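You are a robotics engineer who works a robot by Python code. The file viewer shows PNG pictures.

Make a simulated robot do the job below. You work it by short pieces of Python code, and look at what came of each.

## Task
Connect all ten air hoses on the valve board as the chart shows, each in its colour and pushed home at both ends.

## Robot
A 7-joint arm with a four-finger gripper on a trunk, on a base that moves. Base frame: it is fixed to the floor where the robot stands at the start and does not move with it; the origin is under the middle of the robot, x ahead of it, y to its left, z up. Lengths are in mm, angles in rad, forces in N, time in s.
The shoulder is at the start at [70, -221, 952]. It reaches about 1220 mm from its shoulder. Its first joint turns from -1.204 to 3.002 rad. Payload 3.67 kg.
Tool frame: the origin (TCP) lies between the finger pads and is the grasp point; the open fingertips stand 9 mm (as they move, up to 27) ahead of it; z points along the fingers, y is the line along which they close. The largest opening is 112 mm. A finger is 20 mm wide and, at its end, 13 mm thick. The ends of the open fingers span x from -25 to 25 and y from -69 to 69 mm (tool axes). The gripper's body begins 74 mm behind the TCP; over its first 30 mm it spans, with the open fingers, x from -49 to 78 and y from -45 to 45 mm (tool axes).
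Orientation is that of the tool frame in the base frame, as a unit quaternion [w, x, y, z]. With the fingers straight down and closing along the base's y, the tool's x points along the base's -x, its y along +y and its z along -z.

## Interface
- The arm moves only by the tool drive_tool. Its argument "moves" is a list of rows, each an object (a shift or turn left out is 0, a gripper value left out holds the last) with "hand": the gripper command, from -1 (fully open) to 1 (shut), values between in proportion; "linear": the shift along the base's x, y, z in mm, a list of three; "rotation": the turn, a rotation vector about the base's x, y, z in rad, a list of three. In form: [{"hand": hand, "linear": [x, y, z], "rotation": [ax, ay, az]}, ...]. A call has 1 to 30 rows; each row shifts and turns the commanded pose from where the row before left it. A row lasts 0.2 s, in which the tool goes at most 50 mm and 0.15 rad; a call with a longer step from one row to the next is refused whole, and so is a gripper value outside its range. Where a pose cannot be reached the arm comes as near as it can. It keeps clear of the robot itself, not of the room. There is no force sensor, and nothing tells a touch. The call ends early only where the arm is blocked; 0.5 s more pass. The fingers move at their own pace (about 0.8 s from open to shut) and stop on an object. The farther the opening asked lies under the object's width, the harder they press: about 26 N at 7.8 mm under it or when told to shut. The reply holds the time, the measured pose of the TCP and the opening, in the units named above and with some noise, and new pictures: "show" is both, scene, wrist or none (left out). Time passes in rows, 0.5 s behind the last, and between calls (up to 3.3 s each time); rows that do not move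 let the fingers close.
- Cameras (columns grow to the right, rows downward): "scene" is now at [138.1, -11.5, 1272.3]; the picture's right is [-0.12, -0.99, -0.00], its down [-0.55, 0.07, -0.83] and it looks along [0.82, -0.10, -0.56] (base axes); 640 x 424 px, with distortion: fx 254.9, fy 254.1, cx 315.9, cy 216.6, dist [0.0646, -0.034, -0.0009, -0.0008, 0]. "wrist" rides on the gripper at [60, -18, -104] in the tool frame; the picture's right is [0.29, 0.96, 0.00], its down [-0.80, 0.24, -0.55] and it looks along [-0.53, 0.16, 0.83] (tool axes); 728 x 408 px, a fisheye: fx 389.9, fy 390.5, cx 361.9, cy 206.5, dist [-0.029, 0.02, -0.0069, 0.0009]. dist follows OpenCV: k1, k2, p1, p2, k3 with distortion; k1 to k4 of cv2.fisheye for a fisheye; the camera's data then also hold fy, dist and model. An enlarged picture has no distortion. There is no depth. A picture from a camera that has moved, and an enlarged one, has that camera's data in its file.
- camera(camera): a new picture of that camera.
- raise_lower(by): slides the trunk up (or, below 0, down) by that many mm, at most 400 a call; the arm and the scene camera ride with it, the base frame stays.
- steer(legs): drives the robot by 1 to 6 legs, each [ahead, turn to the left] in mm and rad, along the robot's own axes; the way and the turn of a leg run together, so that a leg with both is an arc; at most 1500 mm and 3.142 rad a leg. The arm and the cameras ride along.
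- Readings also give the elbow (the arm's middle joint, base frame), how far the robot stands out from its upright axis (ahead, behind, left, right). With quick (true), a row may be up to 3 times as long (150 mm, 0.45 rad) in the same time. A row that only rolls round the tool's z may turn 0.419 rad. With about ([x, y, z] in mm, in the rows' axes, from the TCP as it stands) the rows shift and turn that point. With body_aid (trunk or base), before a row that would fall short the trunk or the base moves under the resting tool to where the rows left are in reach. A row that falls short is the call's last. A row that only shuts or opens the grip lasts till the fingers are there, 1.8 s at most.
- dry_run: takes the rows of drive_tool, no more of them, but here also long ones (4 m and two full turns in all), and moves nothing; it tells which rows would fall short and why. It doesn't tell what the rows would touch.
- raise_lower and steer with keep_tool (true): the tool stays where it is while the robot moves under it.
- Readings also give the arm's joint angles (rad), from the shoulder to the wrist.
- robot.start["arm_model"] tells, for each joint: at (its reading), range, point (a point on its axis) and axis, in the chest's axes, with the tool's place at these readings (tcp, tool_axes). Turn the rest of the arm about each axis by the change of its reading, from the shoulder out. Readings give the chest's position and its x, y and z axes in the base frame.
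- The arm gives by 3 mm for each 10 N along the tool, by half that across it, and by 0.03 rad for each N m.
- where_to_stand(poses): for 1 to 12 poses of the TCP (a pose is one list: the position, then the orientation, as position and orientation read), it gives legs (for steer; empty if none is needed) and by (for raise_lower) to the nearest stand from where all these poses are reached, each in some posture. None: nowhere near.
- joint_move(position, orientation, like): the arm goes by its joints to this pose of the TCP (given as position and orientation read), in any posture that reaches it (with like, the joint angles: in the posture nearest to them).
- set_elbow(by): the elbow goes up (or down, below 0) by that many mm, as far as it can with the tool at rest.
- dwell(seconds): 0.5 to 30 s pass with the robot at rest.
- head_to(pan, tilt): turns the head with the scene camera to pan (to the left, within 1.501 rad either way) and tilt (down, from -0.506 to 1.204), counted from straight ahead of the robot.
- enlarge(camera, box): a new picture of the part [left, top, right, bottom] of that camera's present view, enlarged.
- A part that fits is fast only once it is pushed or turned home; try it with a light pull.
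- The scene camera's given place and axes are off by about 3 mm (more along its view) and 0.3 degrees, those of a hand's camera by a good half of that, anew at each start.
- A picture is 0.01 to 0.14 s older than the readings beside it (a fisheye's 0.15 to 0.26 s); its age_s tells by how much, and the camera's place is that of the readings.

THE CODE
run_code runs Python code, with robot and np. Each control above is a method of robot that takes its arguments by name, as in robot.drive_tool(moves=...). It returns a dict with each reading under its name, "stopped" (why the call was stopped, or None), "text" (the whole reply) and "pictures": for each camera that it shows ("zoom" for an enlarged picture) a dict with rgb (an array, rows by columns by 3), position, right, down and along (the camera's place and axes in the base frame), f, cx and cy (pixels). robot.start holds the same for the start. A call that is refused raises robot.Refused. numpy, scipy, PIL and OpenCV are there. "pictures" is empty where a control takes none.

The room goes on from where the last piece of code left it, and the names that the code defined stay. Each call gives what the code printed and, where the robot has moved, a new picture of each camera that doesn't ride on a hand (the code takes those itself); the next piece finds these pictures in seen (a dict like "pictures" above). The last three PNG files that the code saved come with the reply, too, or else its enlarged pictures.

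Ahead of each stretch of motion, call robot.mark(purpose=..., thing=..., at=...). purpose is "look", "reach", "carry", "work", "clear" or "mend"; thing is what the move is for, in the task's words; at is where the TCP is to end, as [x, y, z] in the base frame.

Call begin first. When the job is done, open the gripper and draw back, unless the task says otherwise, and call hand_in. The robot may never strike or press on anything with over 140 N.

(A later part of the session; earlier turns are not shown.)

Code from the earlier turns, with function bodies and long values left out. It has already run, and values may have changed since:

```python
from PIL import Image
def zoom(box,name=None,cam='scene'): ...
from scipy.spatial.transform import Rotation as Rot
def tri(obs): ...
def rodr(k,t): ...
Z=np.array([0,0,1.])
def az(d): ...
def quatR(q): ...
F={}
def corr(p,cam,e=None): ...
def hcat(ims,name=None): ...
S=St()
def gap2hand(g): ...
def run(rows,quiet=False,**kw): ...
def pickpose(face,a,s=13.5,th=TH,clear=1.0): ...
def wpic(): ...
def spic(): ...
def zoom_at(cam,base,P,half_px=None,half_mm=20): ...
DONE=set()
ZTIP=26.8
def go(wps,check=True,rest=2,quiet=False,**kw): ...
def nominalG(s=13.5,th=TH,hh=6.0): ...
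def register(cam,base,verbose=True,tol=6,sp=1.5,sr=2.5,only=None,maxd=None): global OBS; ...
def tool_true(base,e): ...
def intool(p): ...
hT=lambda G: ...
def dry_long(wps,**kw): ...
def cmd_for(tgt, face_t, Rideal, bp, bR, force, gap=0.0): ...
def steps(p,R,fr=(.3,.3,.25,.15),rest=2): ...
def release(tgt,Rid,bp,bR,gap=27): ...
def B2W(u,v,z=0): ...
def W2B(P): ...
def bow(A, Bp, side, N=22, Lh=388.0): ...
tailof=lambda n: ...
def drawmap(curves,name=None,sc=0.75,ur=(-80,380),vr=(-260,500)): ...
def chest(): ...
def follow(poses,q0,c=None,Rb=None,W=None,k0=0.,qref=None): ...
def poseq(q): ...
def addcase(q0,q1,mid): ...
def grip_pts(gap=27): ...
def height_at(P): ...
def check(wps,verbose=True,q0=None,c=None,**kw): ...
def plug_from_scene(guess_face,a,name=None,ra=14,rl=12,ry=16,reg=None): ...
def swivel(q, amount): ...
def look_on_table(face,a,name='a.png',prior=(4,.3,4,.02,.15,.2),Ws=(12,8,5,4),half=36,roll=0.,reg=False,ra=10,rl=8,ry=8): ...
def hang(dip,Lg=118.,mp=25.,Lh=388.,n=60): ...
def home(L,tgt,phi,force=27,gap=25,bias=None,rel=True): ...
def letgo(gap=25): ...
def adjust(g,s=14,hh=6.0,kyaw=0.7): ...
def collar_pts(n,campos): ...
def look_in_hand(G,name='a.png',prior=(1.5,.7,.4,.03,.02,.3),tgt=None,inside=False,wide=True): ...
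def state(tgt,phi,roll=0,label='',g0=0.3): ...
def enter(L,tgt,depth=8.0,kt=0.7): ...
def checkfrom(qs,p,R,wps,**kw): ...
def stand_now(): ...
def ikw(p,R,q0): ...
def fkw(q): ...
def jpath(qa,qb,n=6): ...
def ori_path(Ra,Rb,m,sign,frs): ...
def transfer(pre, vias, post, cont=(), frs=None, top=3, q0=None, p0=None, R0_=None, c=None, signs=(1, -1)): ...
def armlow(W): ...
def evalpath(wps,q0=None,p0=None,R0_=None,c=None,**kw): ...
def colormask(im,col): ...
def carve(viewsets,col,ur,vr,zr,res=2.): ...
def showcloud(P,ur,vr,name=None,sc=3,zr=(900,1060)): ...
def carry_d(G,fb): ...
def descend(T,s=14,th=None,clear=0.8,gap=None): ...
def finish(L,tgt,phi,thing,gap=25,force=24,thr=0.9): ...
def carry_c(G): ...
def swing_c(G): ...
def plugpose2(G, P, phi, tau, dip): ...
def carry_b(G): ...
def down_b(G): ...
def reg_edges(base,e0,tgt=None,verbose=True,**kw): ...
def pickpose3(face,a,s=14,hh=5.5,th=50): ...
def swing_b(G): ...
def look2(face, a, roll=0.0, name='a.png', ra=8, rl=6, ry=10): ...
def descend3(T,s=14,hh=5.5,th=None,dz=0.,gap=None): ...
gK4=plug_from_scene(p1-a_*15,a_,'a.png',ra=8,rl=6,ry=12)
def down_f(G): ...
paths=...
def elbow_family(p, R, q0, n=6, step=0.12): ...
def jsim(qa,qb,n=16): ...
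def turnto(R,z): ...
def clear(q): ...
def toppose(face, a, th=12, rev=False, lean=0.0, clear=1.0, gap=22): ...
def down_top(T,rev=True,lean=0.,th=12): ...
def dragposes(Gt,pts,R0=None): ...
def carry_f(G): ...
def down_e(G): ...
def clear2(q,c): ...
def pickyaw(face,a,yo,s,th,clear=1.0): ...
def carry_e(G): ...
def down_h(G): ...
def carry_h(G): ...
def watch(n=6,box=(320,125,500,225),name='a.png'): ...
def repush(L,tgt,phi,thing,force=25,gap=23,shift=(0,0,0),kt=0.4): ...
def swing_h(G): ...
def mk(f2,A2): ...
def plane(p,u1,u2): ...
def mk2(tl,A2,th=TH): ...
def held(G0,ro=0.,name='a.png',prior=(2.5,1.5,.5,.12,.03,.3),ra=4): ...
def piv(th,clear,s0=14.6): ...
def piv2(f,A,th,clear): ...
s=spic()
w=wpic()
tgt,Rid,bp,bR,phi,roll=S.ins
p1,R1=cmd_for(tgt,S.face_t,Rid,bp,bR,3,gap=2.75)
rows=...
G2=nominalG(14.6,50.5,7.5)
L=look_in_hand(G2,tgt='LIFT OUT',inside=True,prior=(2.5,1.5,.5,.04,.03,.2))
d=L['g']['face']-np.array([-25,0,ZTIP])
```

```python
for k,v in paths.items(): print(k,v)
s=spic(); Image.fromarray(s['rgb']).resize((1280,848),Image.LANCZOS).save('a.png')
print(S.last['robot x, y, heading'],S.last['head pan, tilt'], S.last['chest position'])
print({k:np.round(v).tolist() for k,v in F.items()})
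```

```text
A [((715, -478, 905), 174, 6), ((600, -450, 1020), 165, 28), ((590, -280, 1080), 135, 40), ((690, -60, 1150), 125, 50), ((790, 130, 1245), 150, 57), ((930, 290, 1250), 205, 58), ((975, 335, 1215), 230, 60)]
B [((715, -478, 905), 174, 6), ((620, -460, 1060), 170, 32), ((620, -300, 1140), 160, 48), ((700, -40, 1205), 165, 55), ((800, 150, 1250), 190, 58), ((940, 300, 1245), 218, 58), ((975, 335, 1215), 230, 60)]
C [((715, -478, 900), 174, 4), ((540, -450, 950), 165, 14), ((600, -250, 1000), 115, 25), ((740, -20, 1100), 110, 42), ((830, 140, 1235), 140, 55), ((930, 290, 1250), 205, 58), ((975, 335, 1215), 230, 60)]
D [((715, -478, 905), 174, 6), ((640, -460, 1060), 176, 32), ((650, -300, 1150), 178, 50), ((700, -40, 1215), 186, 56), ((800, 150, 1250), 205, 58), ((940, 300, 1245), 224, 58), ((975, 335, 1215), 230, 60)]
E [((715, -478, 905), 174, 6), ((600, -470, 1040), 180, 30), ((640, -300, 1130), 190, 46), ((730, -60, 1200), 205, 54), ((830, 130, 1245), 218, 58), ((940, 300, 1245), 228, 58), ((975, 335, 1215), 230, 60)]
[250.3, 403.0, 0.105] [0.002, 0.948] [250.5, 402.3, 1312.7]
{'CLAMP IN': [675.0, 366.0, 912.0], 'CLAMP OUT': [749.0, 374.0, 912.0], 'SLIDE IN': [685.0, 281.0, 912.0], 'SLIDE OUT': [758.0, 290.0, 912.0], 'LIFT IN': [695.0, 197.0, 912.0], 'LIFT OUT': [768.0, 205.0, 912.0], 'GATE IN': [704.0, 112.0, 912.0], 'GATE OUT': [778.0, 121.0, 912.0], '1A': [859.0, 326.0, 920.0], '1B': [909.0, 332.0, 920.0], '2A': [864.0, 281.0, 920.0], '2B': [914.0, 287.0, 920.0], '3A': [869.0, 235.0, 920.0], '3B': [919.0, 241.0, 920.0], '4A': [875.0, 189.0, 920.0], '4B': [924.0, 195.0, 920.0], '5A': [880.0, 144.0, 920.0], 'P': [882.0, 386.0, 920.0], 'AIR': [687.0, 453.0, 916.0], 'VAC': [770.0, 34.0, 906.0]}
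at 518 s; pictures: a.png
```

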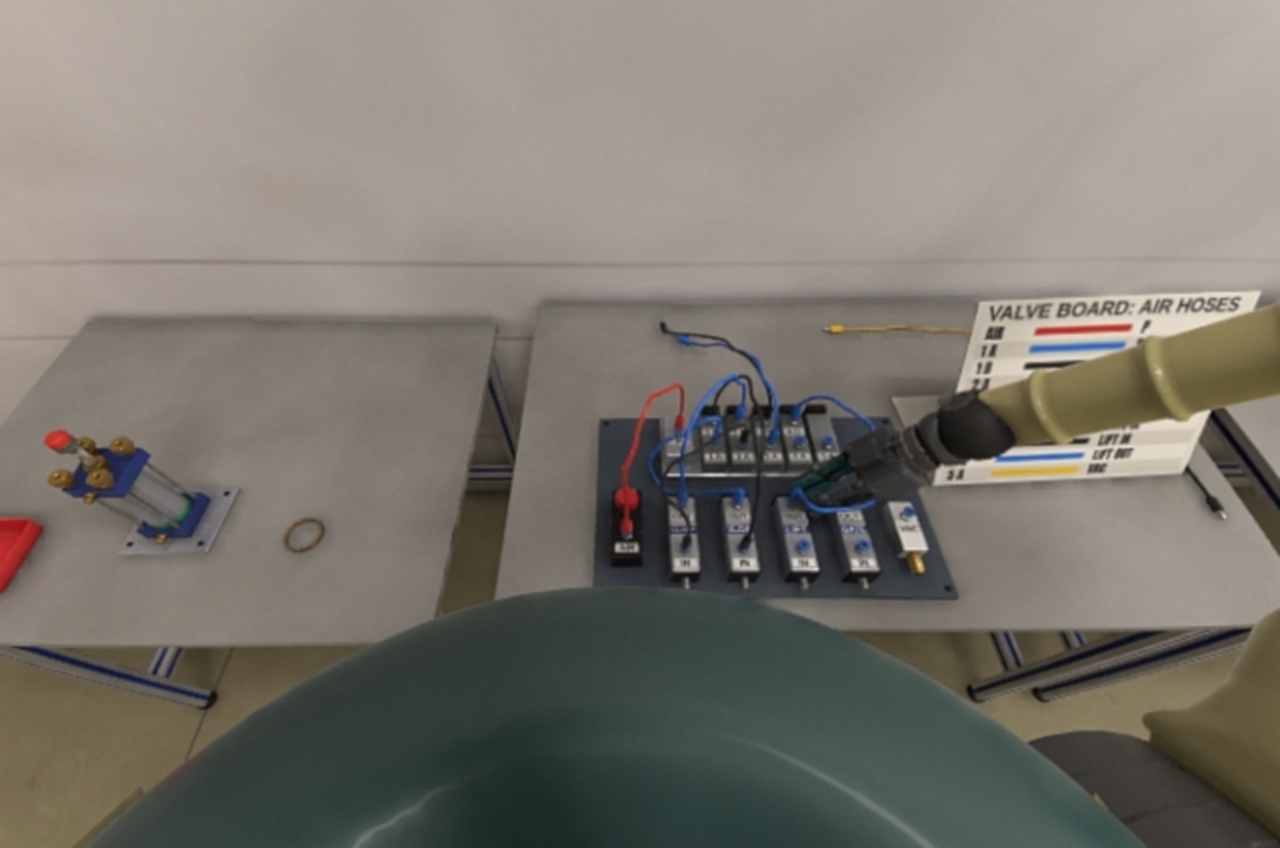

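```python
fK,aK=gK4['face'].copy(),gK4['a'].copy()
pp,Rp=pickpose(fK,aK,s=14,th=22)
pre=[(S.p-S.R[:,2]*60,S.R),(S.p-S.R[:,2]*125+[-5,0,5],S.R)]
f3=np.array([725,-478,856.2]); a3=az(174)
cont1=[(pp,Rp),pickpose(f3,a3,s=14,th=22,clear=3),pickpose(f3,a3,s=14,th=40,clear=3),pickpose(f3,a3,s=14,th=58)]
w_=transfer(pre,[(735,-150,1050),(770,-400,1010)],[(pp+aK*22+[0,0,75],Rp),(pp+aK*6+[0,0,45],Rp)],cont=[cont1])
print(dry_long(w_+cont1))
```

```text
44 1 None [ 1.91  0.7  -0.69  1.06  0.17 -1.06 -1.02] {'rows': 19, 'miss': 0.1, 'chart': 77, 'low': 184, 'mar': 0.2, 'dq': 0.15, 'elbow': [749, -121, 1413]} [{'rows': 10, 'miss': 0.1, 'chart': 39, 'low': 79, 'mar': 0.39, 'dq': 0.17, 'elbow': [751, -128, 1248]}]
45 1 [-0.35  0.53 -0.77] [ 1.92  0.71 -0.67  1.06  0.14 -1.05 -1.  ] {'rows': 20, 'miss': 0.1, 'chart': 77, 'low': 184, 'mar': 0.22, 'dq': 0.14, 'elbow': [745, -126, 1416]} [{'rows': 10, 'miss': 0.1, 'chart': 39, 'low': 79, 'mar': 0.39, 'dq': 0.17, 'elbow': [749, -131, 1250]}]
45 1 [-0.52  0.29 -0.8 ] [ 1.92  0.7  -0.68  1.06  0.15 -1.05 -1.  ] {'rows': 20, 'miss': 0.1, 'chart': 77, 'low': 184, 'mar': 0.27, 'dq': 0.14, 'elbow': [746, -124, 1415]} [{'rows': 10, 'miss': 0.1, 'chart': 39, 'low': 79, 'mar': 0.39, 'dq': 0.17, 'elbow': [750, -130, 1250]}]
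(30, 1, 'every row is in reach')
at 518 s; pictures: scene
```

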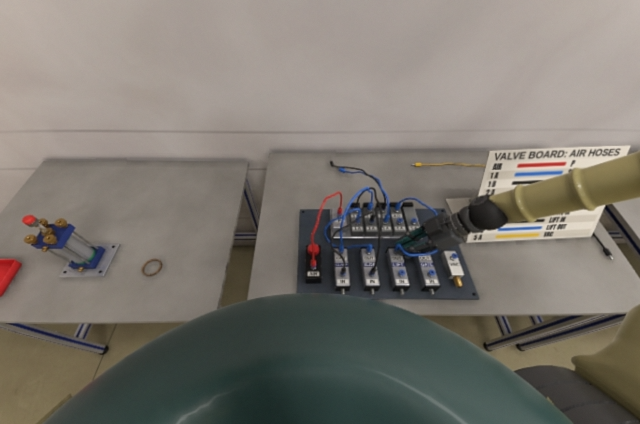

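```python
robot.mark(purpose='clear',thing='blue hose 4B - LIFT OUT',at=pre[-1][0].tolist())
go(pre,v=32,rest=0)
z1=zoom([330,150,490,290],'b.png','scene'); w=wpic(); Image.fromarray(w['rgb']).save('a.png')
```

```text
STOPPED time: 520.4
position: [779.6, 127.8, 1012.8]
orientation: [-0.241, 0.703, -0.609, -0.278]
finger_gap: 24.8
joint angles: [2.639, 0.951, -0.173, 2.201, -0.134, -0.586, -2.051]
elbow: [563.5, -212.5, 1548.4]
joints allow a turn about the tool's z of: [6.283, -1.92]
trunk travel left (down, up): [-752.0, 88.0]
robot x, y, heading: [250.5, 403.0, 0.109]
stands out: [570.0, 280.0, 300.0, 745.0]
chest position: [252.0, 403.5, 1304.8]
chest axes: [[0.9942, 0.1077, -0.0013], [-0.1077, 0.9942, 0.0], [0.0013, 0.0001, 1.0]]
head pan, tilt: [0.002, 0.948]
stopped in row 6: the arm was blocked; the commanded pose is now the measured one
Traceback (most recent call last):
  File "code293", line 3, in <module>
    go(pre,v=32,rest=0)
    ~~^^^^^^^^^^^^^^^^^
  File "code24", line 10, in go
    return run(rows,quiet=quiet)
  File "code17", line 41, in run
    print('STOPPED',r['text']); S.p=np.array(r['position'],float); S.R=quatR(r['orientation']); raise RuntimeError('stopped')
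                                                                                                ^^^^^^^^^^^^^^^^^^^^^^^^^^^^^
RuntimeError: stopped
at 520 s; pictures: scene
```

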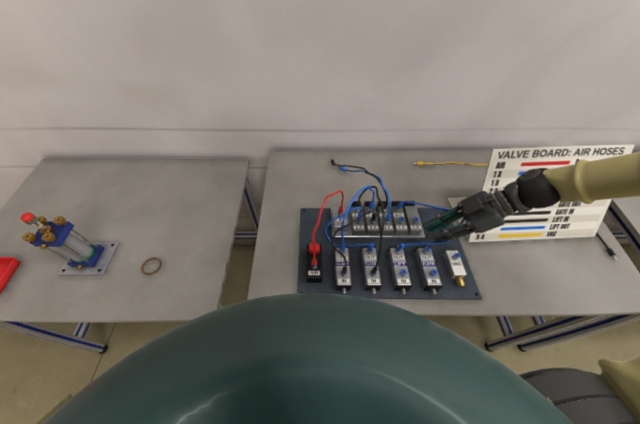

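```python
z1=zoom([385,170,525,262],None,'scene'); z1=robot.enlarge(camera='scene',box=[385,175,505,255])['pictures']['zoom']; Image.fromarray(z1['rgb']).point(lambda v:int(255*(v/255)**0.7)).resize((1280,844),Image.LANCZOS).save('b.png')
w=wpic(); Image.fromarray(w['rgb']).point(lambda v:int(255*(v/255)**0.7)).save('a.png'); print(S.p,pre[0][0],pre[1][0])
```

```text
[ 779.6  127.8 1012.8] [776.51 138.89 973.42] [ 776.48   97.17 1028.01]
at 520 s; pictures: b.png, a.png
```

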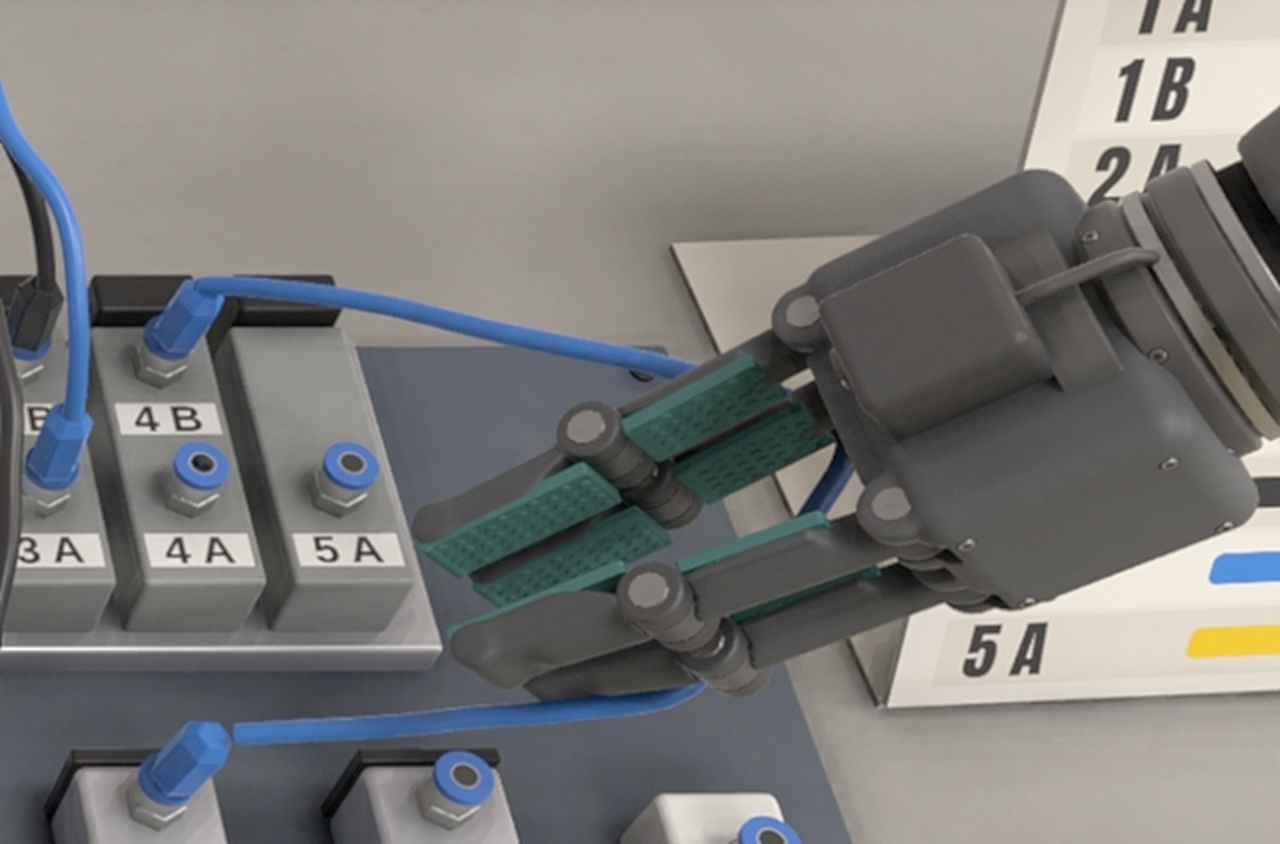

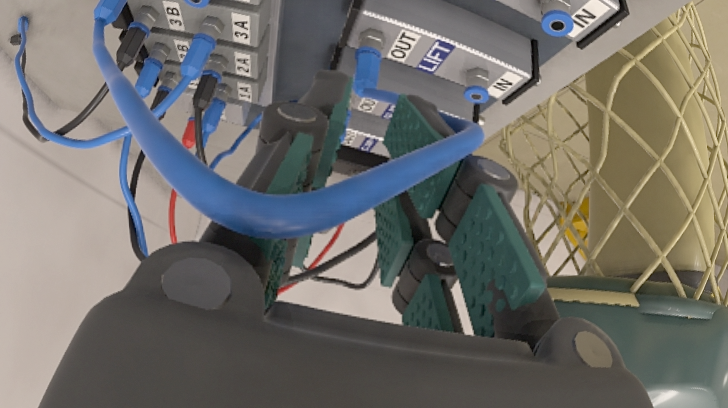

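```python
s=spic(); y=zoom_at('scene',s,F['LIFT OUT']+[0,-30,20],half_px=16); w=wpic(); z=zoom_at('wrist',w,F['LIFT OUT']+[0,-15,26],half_px=90)
hcat([Image.fromarray(y['rgb']).point(lambda v:int(255*(v/255)**0.7)),Image.fromarray(z['rgb']).point(lambda v:int(255*(v/255)**0.7))],'a.png')
y2=zoom_at('scene',s,np.array([790,70,1000.]),half_px=25); Image.fromarray(y2['rgb']).point(lambda v:int(255*(v/255)**0.6)).resize((1280,844),Image.LANCZOS).save('b.png')
```

```text
at 520 s; pictures: a.png, b.png
```

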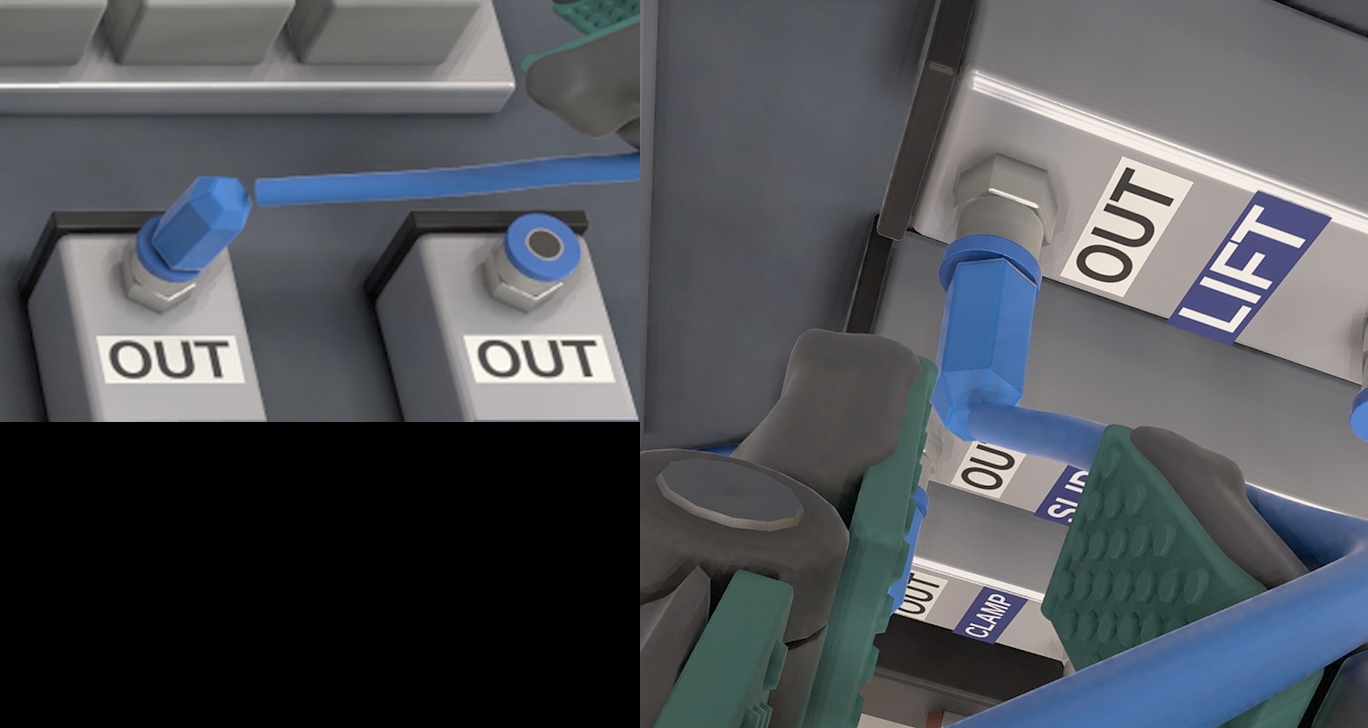

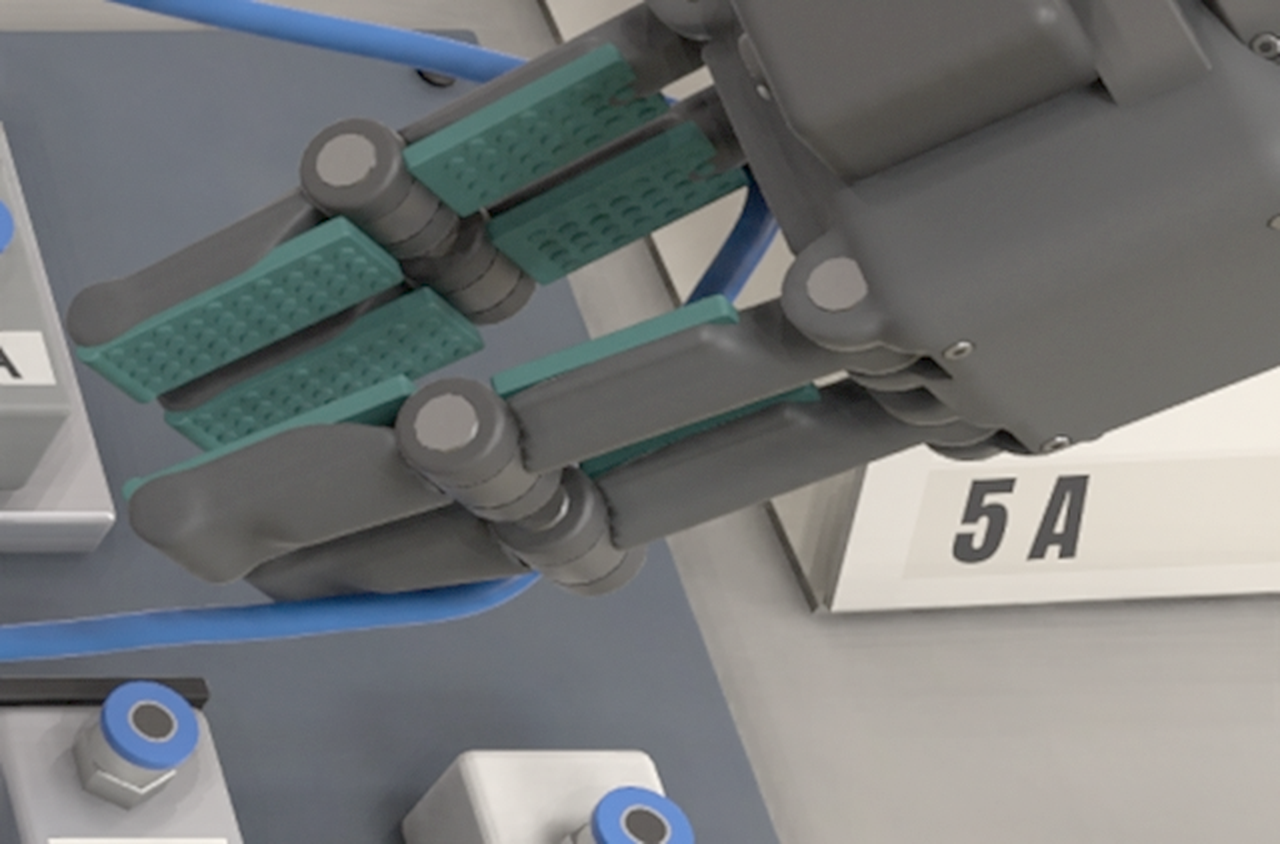

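```python
print(np.degrees(Rot.from_matrix(S.R@pre[0][1].T).as_rotvec()))
r=robot.dwell(seconds=1.5); S.last=r; print(r['position'],r['finger_gap'])
z1=robot.enlarge(camera='scene',box=[375,175,495,255])['pictures']['zoom']; Image.fromarray(z1['rgb']).point(lambda v:int(255*(v/255)**0.7)).resize((1280,844),Image.LANCZOS).save('b.png')
w=wpic(); Image.fromarray(w['rgb']).point(lambda v:int(255*(v/255)**0.7)).save('a.png')
```

```text
[2.91 0.12 1.68]
[779.8, 128.1, 1013.1] 21.1
at 522 s; pictures: scene, b.png, a.png
```

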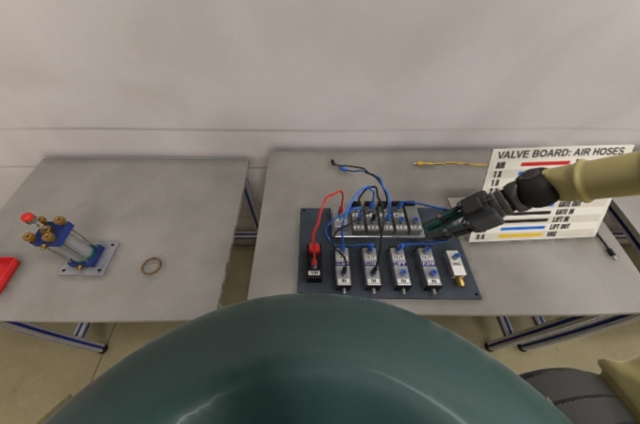

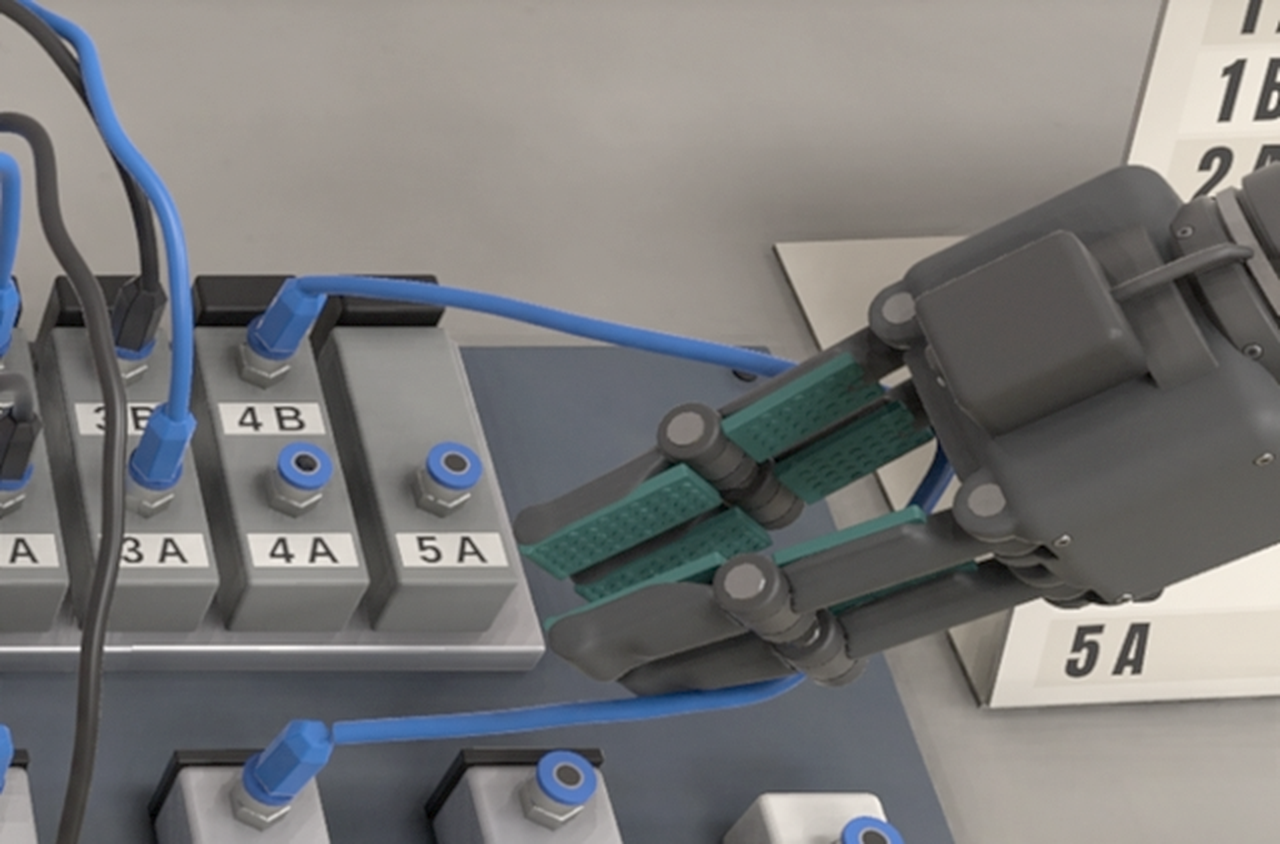

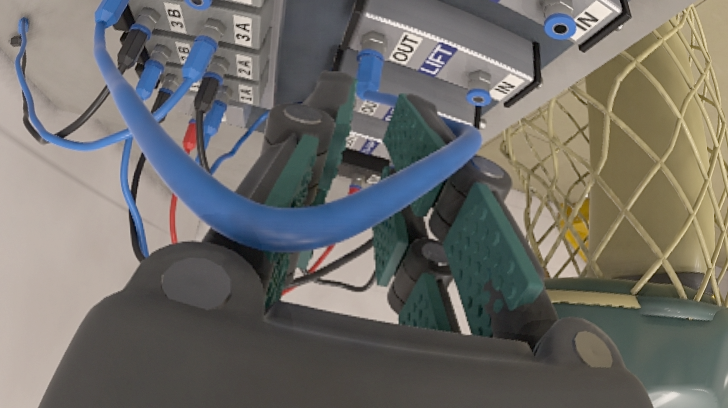

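```python
s=spic(); es=register('scene',s,verbose=True); c1_=corr(z1,'s',es); e=register('wrist',w,verbose=True); cw=corr(w,'w',e); tp,tR=tool_true(w,e)
from scipy.interpolate import splprep,splev
wp=np.array([(103,25),(106,60),(125,105),(160,160),(205,205),(250,226),(290,229),(335,219),(390,197),(440,168),(470,146),(476,135)],float)
tck,u_=splprep(wp.T,s=0,k=2); WP=np.array(splev(np.linspace(0,1,300),tck)).T
for px in ((400,290),(520,312),(660,342),(785,368),(885,385),(942,465),(925,500),(795,682),(750,697),(600,712),(450,725),(340,735)):
    p_=(px[0]/2,px[1]/2); b=min([(tri([(c1_,p_),(cw,u)])+(u,)) for u in WP],key=lambda o:o[1][0]); X=b[0]
    print(px,X.round(),b[1],b[2].round(),'tool',(tR.T@(X-tp)).round())
z=robot.enlarge(camera='wrist',box=[330,60,560,260])['pictures']['zoom']; Image.fromarray(z['rgb']).point(lambda v:int(255*(v/255)**0.6)).save('a.png')
z=robot.enlarge(camera='wrist',box=[160,130,390,330])['pictures']['zoom']; Image.fromarray(z['rgb']).point(lambda v:int(255*(v/255)**0.6)).save('b.png')
```

```text
reg scene 6 ['LIFT IN', 'GATE IN', 'GATE OUT', '4A', '5A', 'VAC'] e [ 0.66  0.13 -0.09 -0.2  -0.22  0.14] rms 0.26
reg wrist 2 ['LIFT IN', 'GATE IN'] e [ 0.08 -0.65 -0.04  0.64 -0.41  0.23] rms 0.11
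(400, 290) [898. 175. 977.] [0.49, 0.49] [107.  63.] tool [   3. -124.   47.]
(520, 312) [883. 147. 990.] [0.22, 0.22] [107.  63.] tool [  13. -105.   20.]
(660, 342) [ 858.  120. 1012.] [0.01, 0.01] [123. 101.] tool [ 14. -76. -13.]
(785, 368) [ 841.   96. 1027.] [0.02, 0.02] [142. 134.] tool [ 20. -56. -38.]
(885, 385) [ 831.   75. 1035.] [0.01, 0.01] [152. 150.] tool [ 28. -43. -57.]
(942, 465) [ 803.   69. 1039.] [0.0, 0.0] [325. 222.] tool [ 27. -15. -62.]
(925, 500) [ 796.   72. 1034.] [0.01, 0.01] [372. 205.] tool [ 27.  -8. -55.]
(795, 682) [760.  97. 999.] [0.63, 0.63] [476. 135.] tool [29. 24. -9.]
(750, 697) [756. 107. 997.] [0.06, 0.06] [471. 144.] tool [23. 27.  0.]
(600, 712) [748. 145. 995.] [0.04, 0.04] [431. 174.] tool [-4. 29. 28.]
(450, 725) [742. 183. 991.] [0.04, 0.04] [404. 189.] tool [-29.  29.  57.]
(340, 735) [738. 210. 988.] [0.07, 0.07] [391. 197.] tool [-47.  30.  78.]
at 522 s; pictures: a.png, b.png
```

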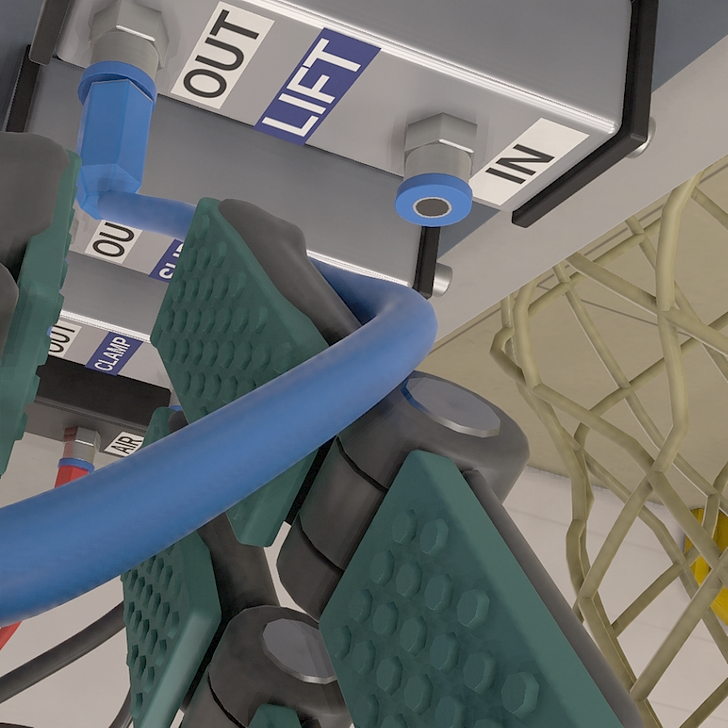

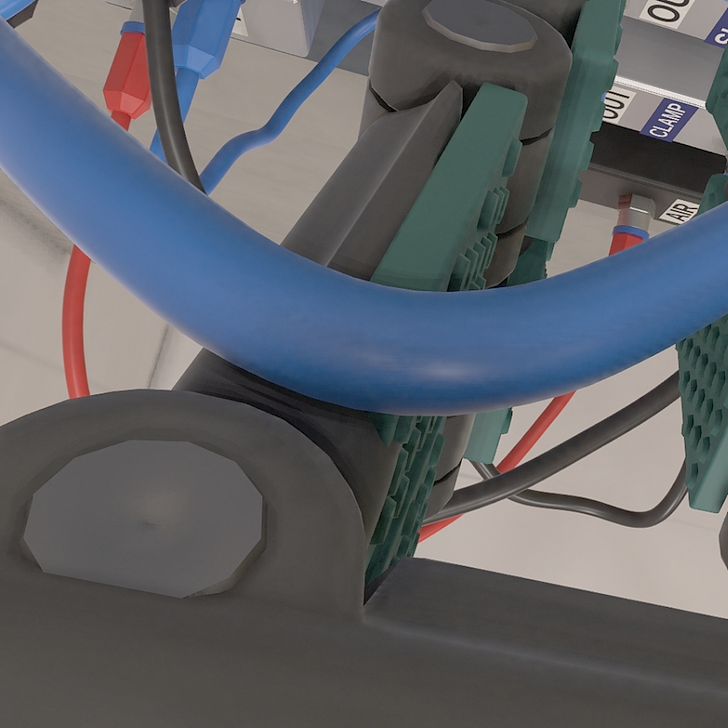

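```python
S.hand=gap2hand(23)
robot.mark(purpose='mend',thing='free the hand from the blue hose loop',at=(S.p+[6,66,30]).tolist())
go([(S.p+[2,22,2],S.R),(S.p+[6,66,30],S.R)],v=18,acc=7,rest=2)
z1=robot.enlarge(camera='scene',box=[365,160,495,250])['pictures']['zoom']; Image.fromarray(z1['rgb']).point(lambda v:int(255*(v/255)**0.7)).resize((1280,844),Image.LANCZOS).save('b.png')
w=wpic(); Image.fromarray(w['rgb']).point(lambda v:int(255*(v/255)**0.7)).save('a.png')
```

```text
t 523.5 pos [783.6, 188.0, 1043.7] err [-2.  -5.8  0.9] [-22.84  -0.87  -5.77] gap 21.9 q [ 2.61  0.86 -0.05  2.27 -0.09 -0.51 -1.95] elbow [588.6, -181.6, 1576.0] chest z 1304.2
at 524 s; pictures: scene, b.png, a.png
```

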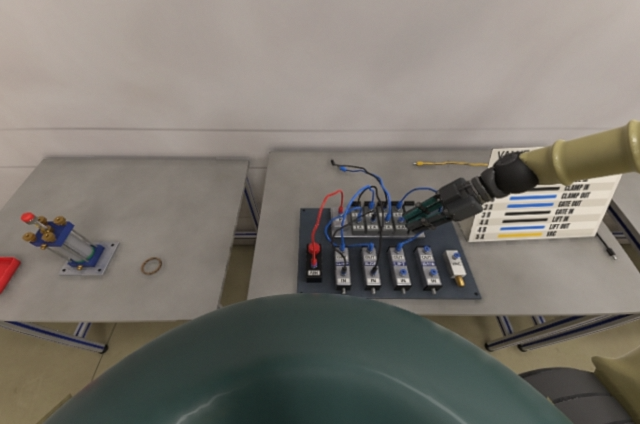

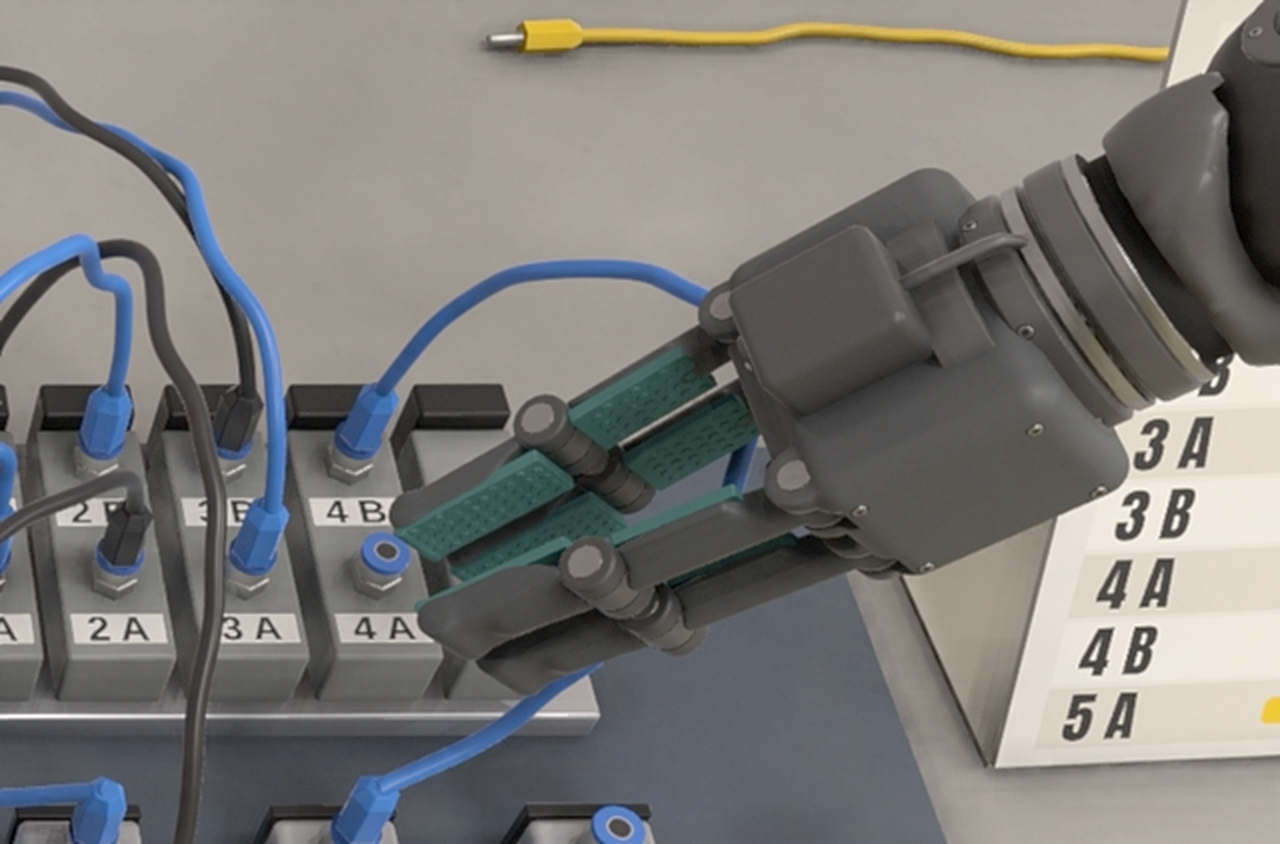

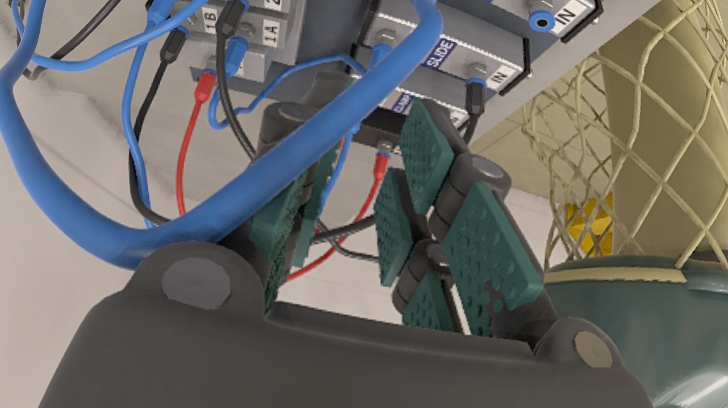

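```python
hk=S.p+S.R@[28,-35,-66]; R_=rodr([1,0,0],np.radians(8))@S.R; p_=hk+[-4,24,38]-R_@[28,-35,-66]; print(hk,p_,R_[:,2])
go([(p_,R_)],v=18,acc=7,rest=2)
z1=robot.enlarge(camera='scene',box=[365,150,495,250])['pictures']['zoom']; Image.fromarray(z1['rgb']).point(lambda v:int(255*(v/255)**0.7)).resize((1280,844),Image.LANCZOS).save('b.png')
w=wpic(); Image.fromarray(w['rgb']).point(lambda v:int(255*(v/255)**0.7)).save('a.png')
```

```text
[ 829.58  133.88 1071.79] [ 781.6   221.25 1089.42] [-0.1   0.77 -0.63]
t 525.3 pos [780.9, 215.9, 1090.7] err [-0.7  -5.35  1.28] [-19.02   0.91  -2.75] gap 21.9 q [ 2.67  0.94 -0.01  2.28 -0.03 -0.58 -1.96] elbow [557.9, -207.7, 1561.1] chest z 1302.6
at 525 s; pictures: scene, b.png, a.png
```

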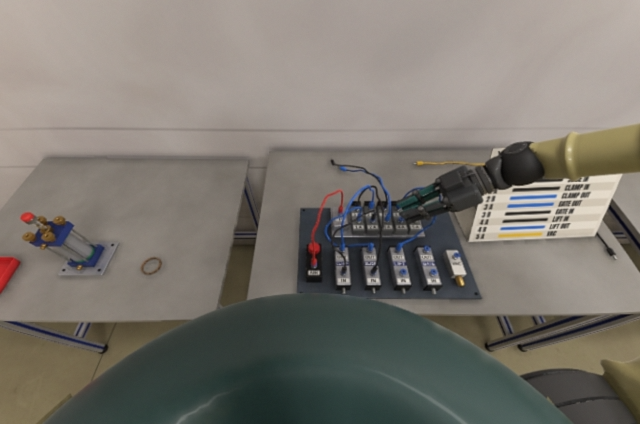

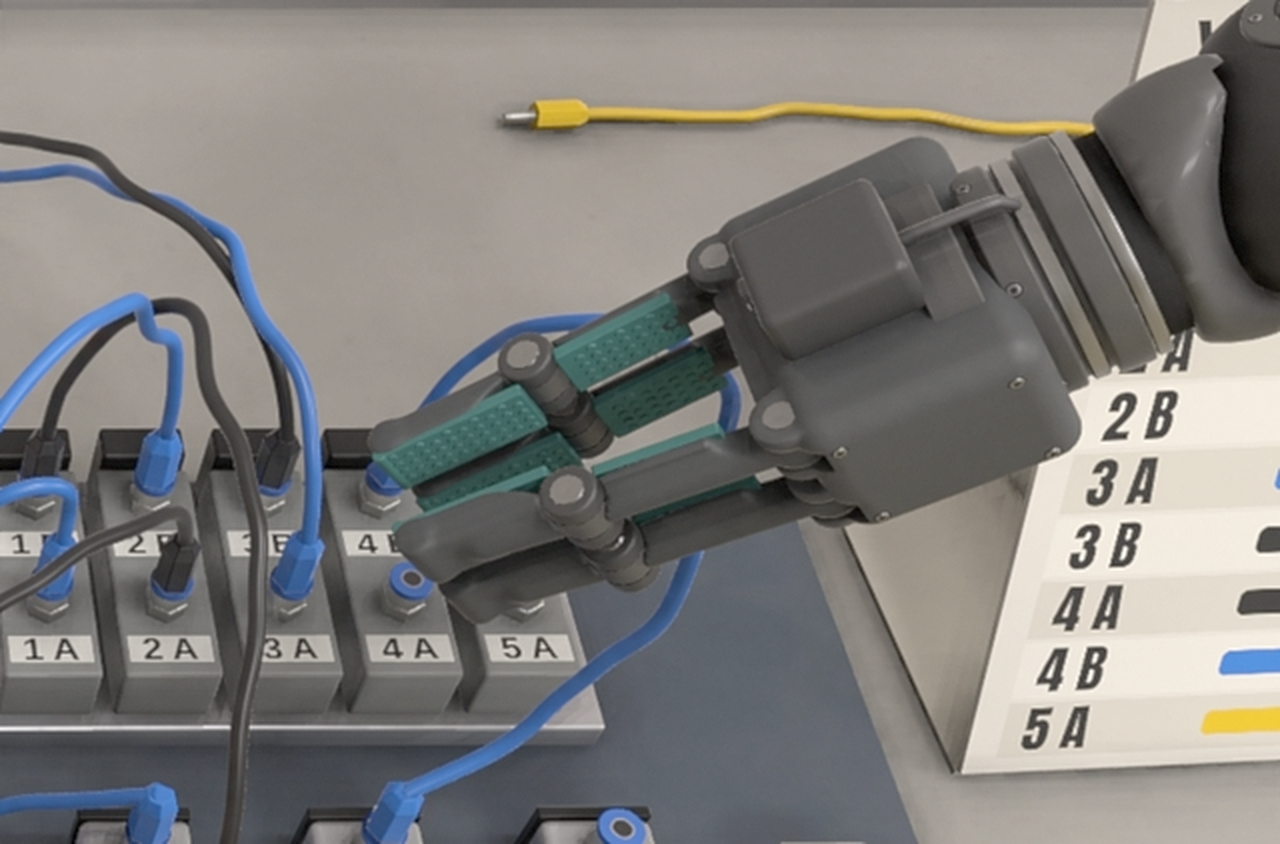

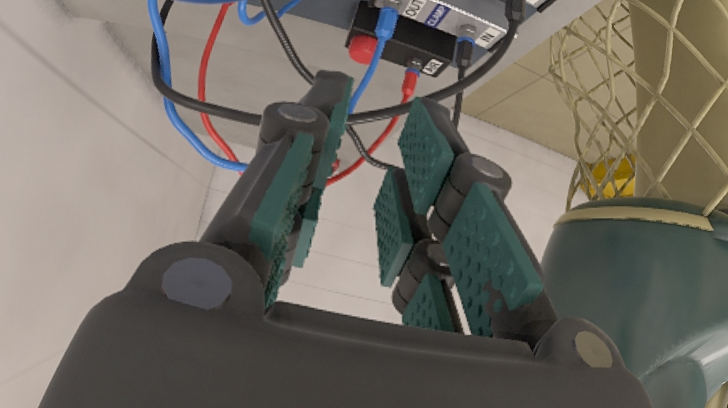

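```python
r=S.last; S.p=np.array(r['position'])-[0,0.5,1.0]; S.R=rodr(Z,-0.003)@quatR(r['orientation'])
pre=[(S.p+[-10,-40,50],S.R)]
w_=transfer(pre,[(745,30,1150),(735,-180,1090),(770,-400,1020)],[(pp+aK*22+[0,0,75],Rp),(pp+aK*6+[0,0,45],Rp)],cont=[cont1])
print(dry_long(w_+cont1))
```

```text
55 1 [-0.74  0.28 -0.61] [ 2.    0.76 -0.6   1.07 -0.03 -1.05 -0.92] {'rows': 22, 'miss': 0.1, 'chart': 77, 'low': 211, 'mar': 0.07, 'dq': 0.15, 'elbow': [725, -145, 1425]} [{'rows': 10, 'miss': 0.1, 'chart': 39, 'low': 79, 'mar': 0.4, 'dq': 0.17, 'elbow': [744, -143, 1263]}]
56 1 [-0.53  0.35 -0.77] [ 1.98  0.74 -0.63  1.07  0.03 -1.05 -0.94] {'rows': 20, 'miss': 0.1, 'chart': 77, 'low': 211, 'mar': 0.04, 'dq': 0.14, 'elbow': [732, -138, 1422]} [{'rows': 10, 'miss': 0.1, 'chart': 39, 'low': 79, 'mar': 0.4, 'dq': 0.16, 'elbow': [747, -138, 1259]}]
57 1 [-0.58 -0.26 -0.77] [ 1.99  0.75 -0.62  1.07  0.   -1.05 -0.93] {'rows': 23, 'miss': 0.1, 'chart': 77, 'low': 211, 'mar': 0.07, 'dq': 0.16, 'elbow': [729, -141, 1423]} [{'rows': 10, 'miss': 0.1, 'chart': 39, 'low': 79, 'mar': 0.4, 'dq': 0.16, 'elbow': [746, -140, 1261]}]
(34, 2, 'every row is in reach')
at 525 s; pictures: scene
```

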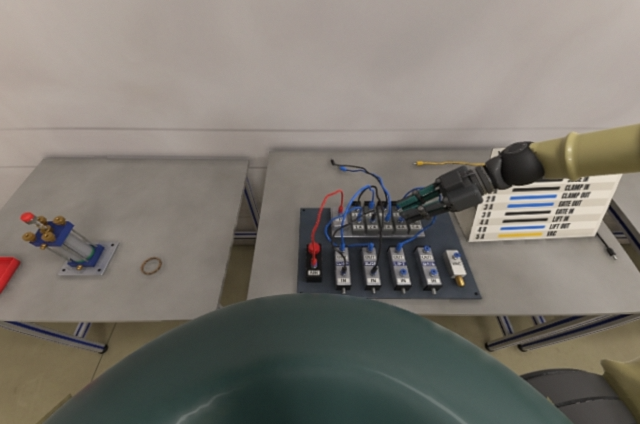

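```python
robot.mark(purpose='reach',thing='black hose 4A - LIFT IN, first plug',at=pp.tolist())
S.hand=gap2hand(27)
go(w_)
T=look_on_table(fK,aK,ra=10,rl=8,ry=8)
z1=robot.enlarge(camera='scene',box=[300,170,480,300])['pictures']['zoom']; Image.fromarray(z1['rgb']).point(lambda v:int(255*(v/255)**0.8)).resize((1280,844),Image.LANCZOS).save('b.png')
```

```text
t 531.7 pos [846.5, -477.4, 933.2] err [0.5  2.32 3.28] [ 4.96  7.16 -5.36] gap 27.1 q [ 2.04  0.73 -0.63  1.13 -0.03 -1.03 -0.9 ] elbow [732.3, -129.8, 1443.6] chest z 1307.7
fit n 132 inl 93 x [ 0.35 -0.15  0.04] [-0.95  0.57  5.6 ] {} sd [0.07 0.28 0.06] [0.76 0.22]
face [ 850.81 -479.57  855.89] az -174.5 dip 0.9 tool-cmd [1.68 2.36 2.05] [ 5.81  3.96 -2.01]
at 532 s; pictures: scene, a.png, b.png
```

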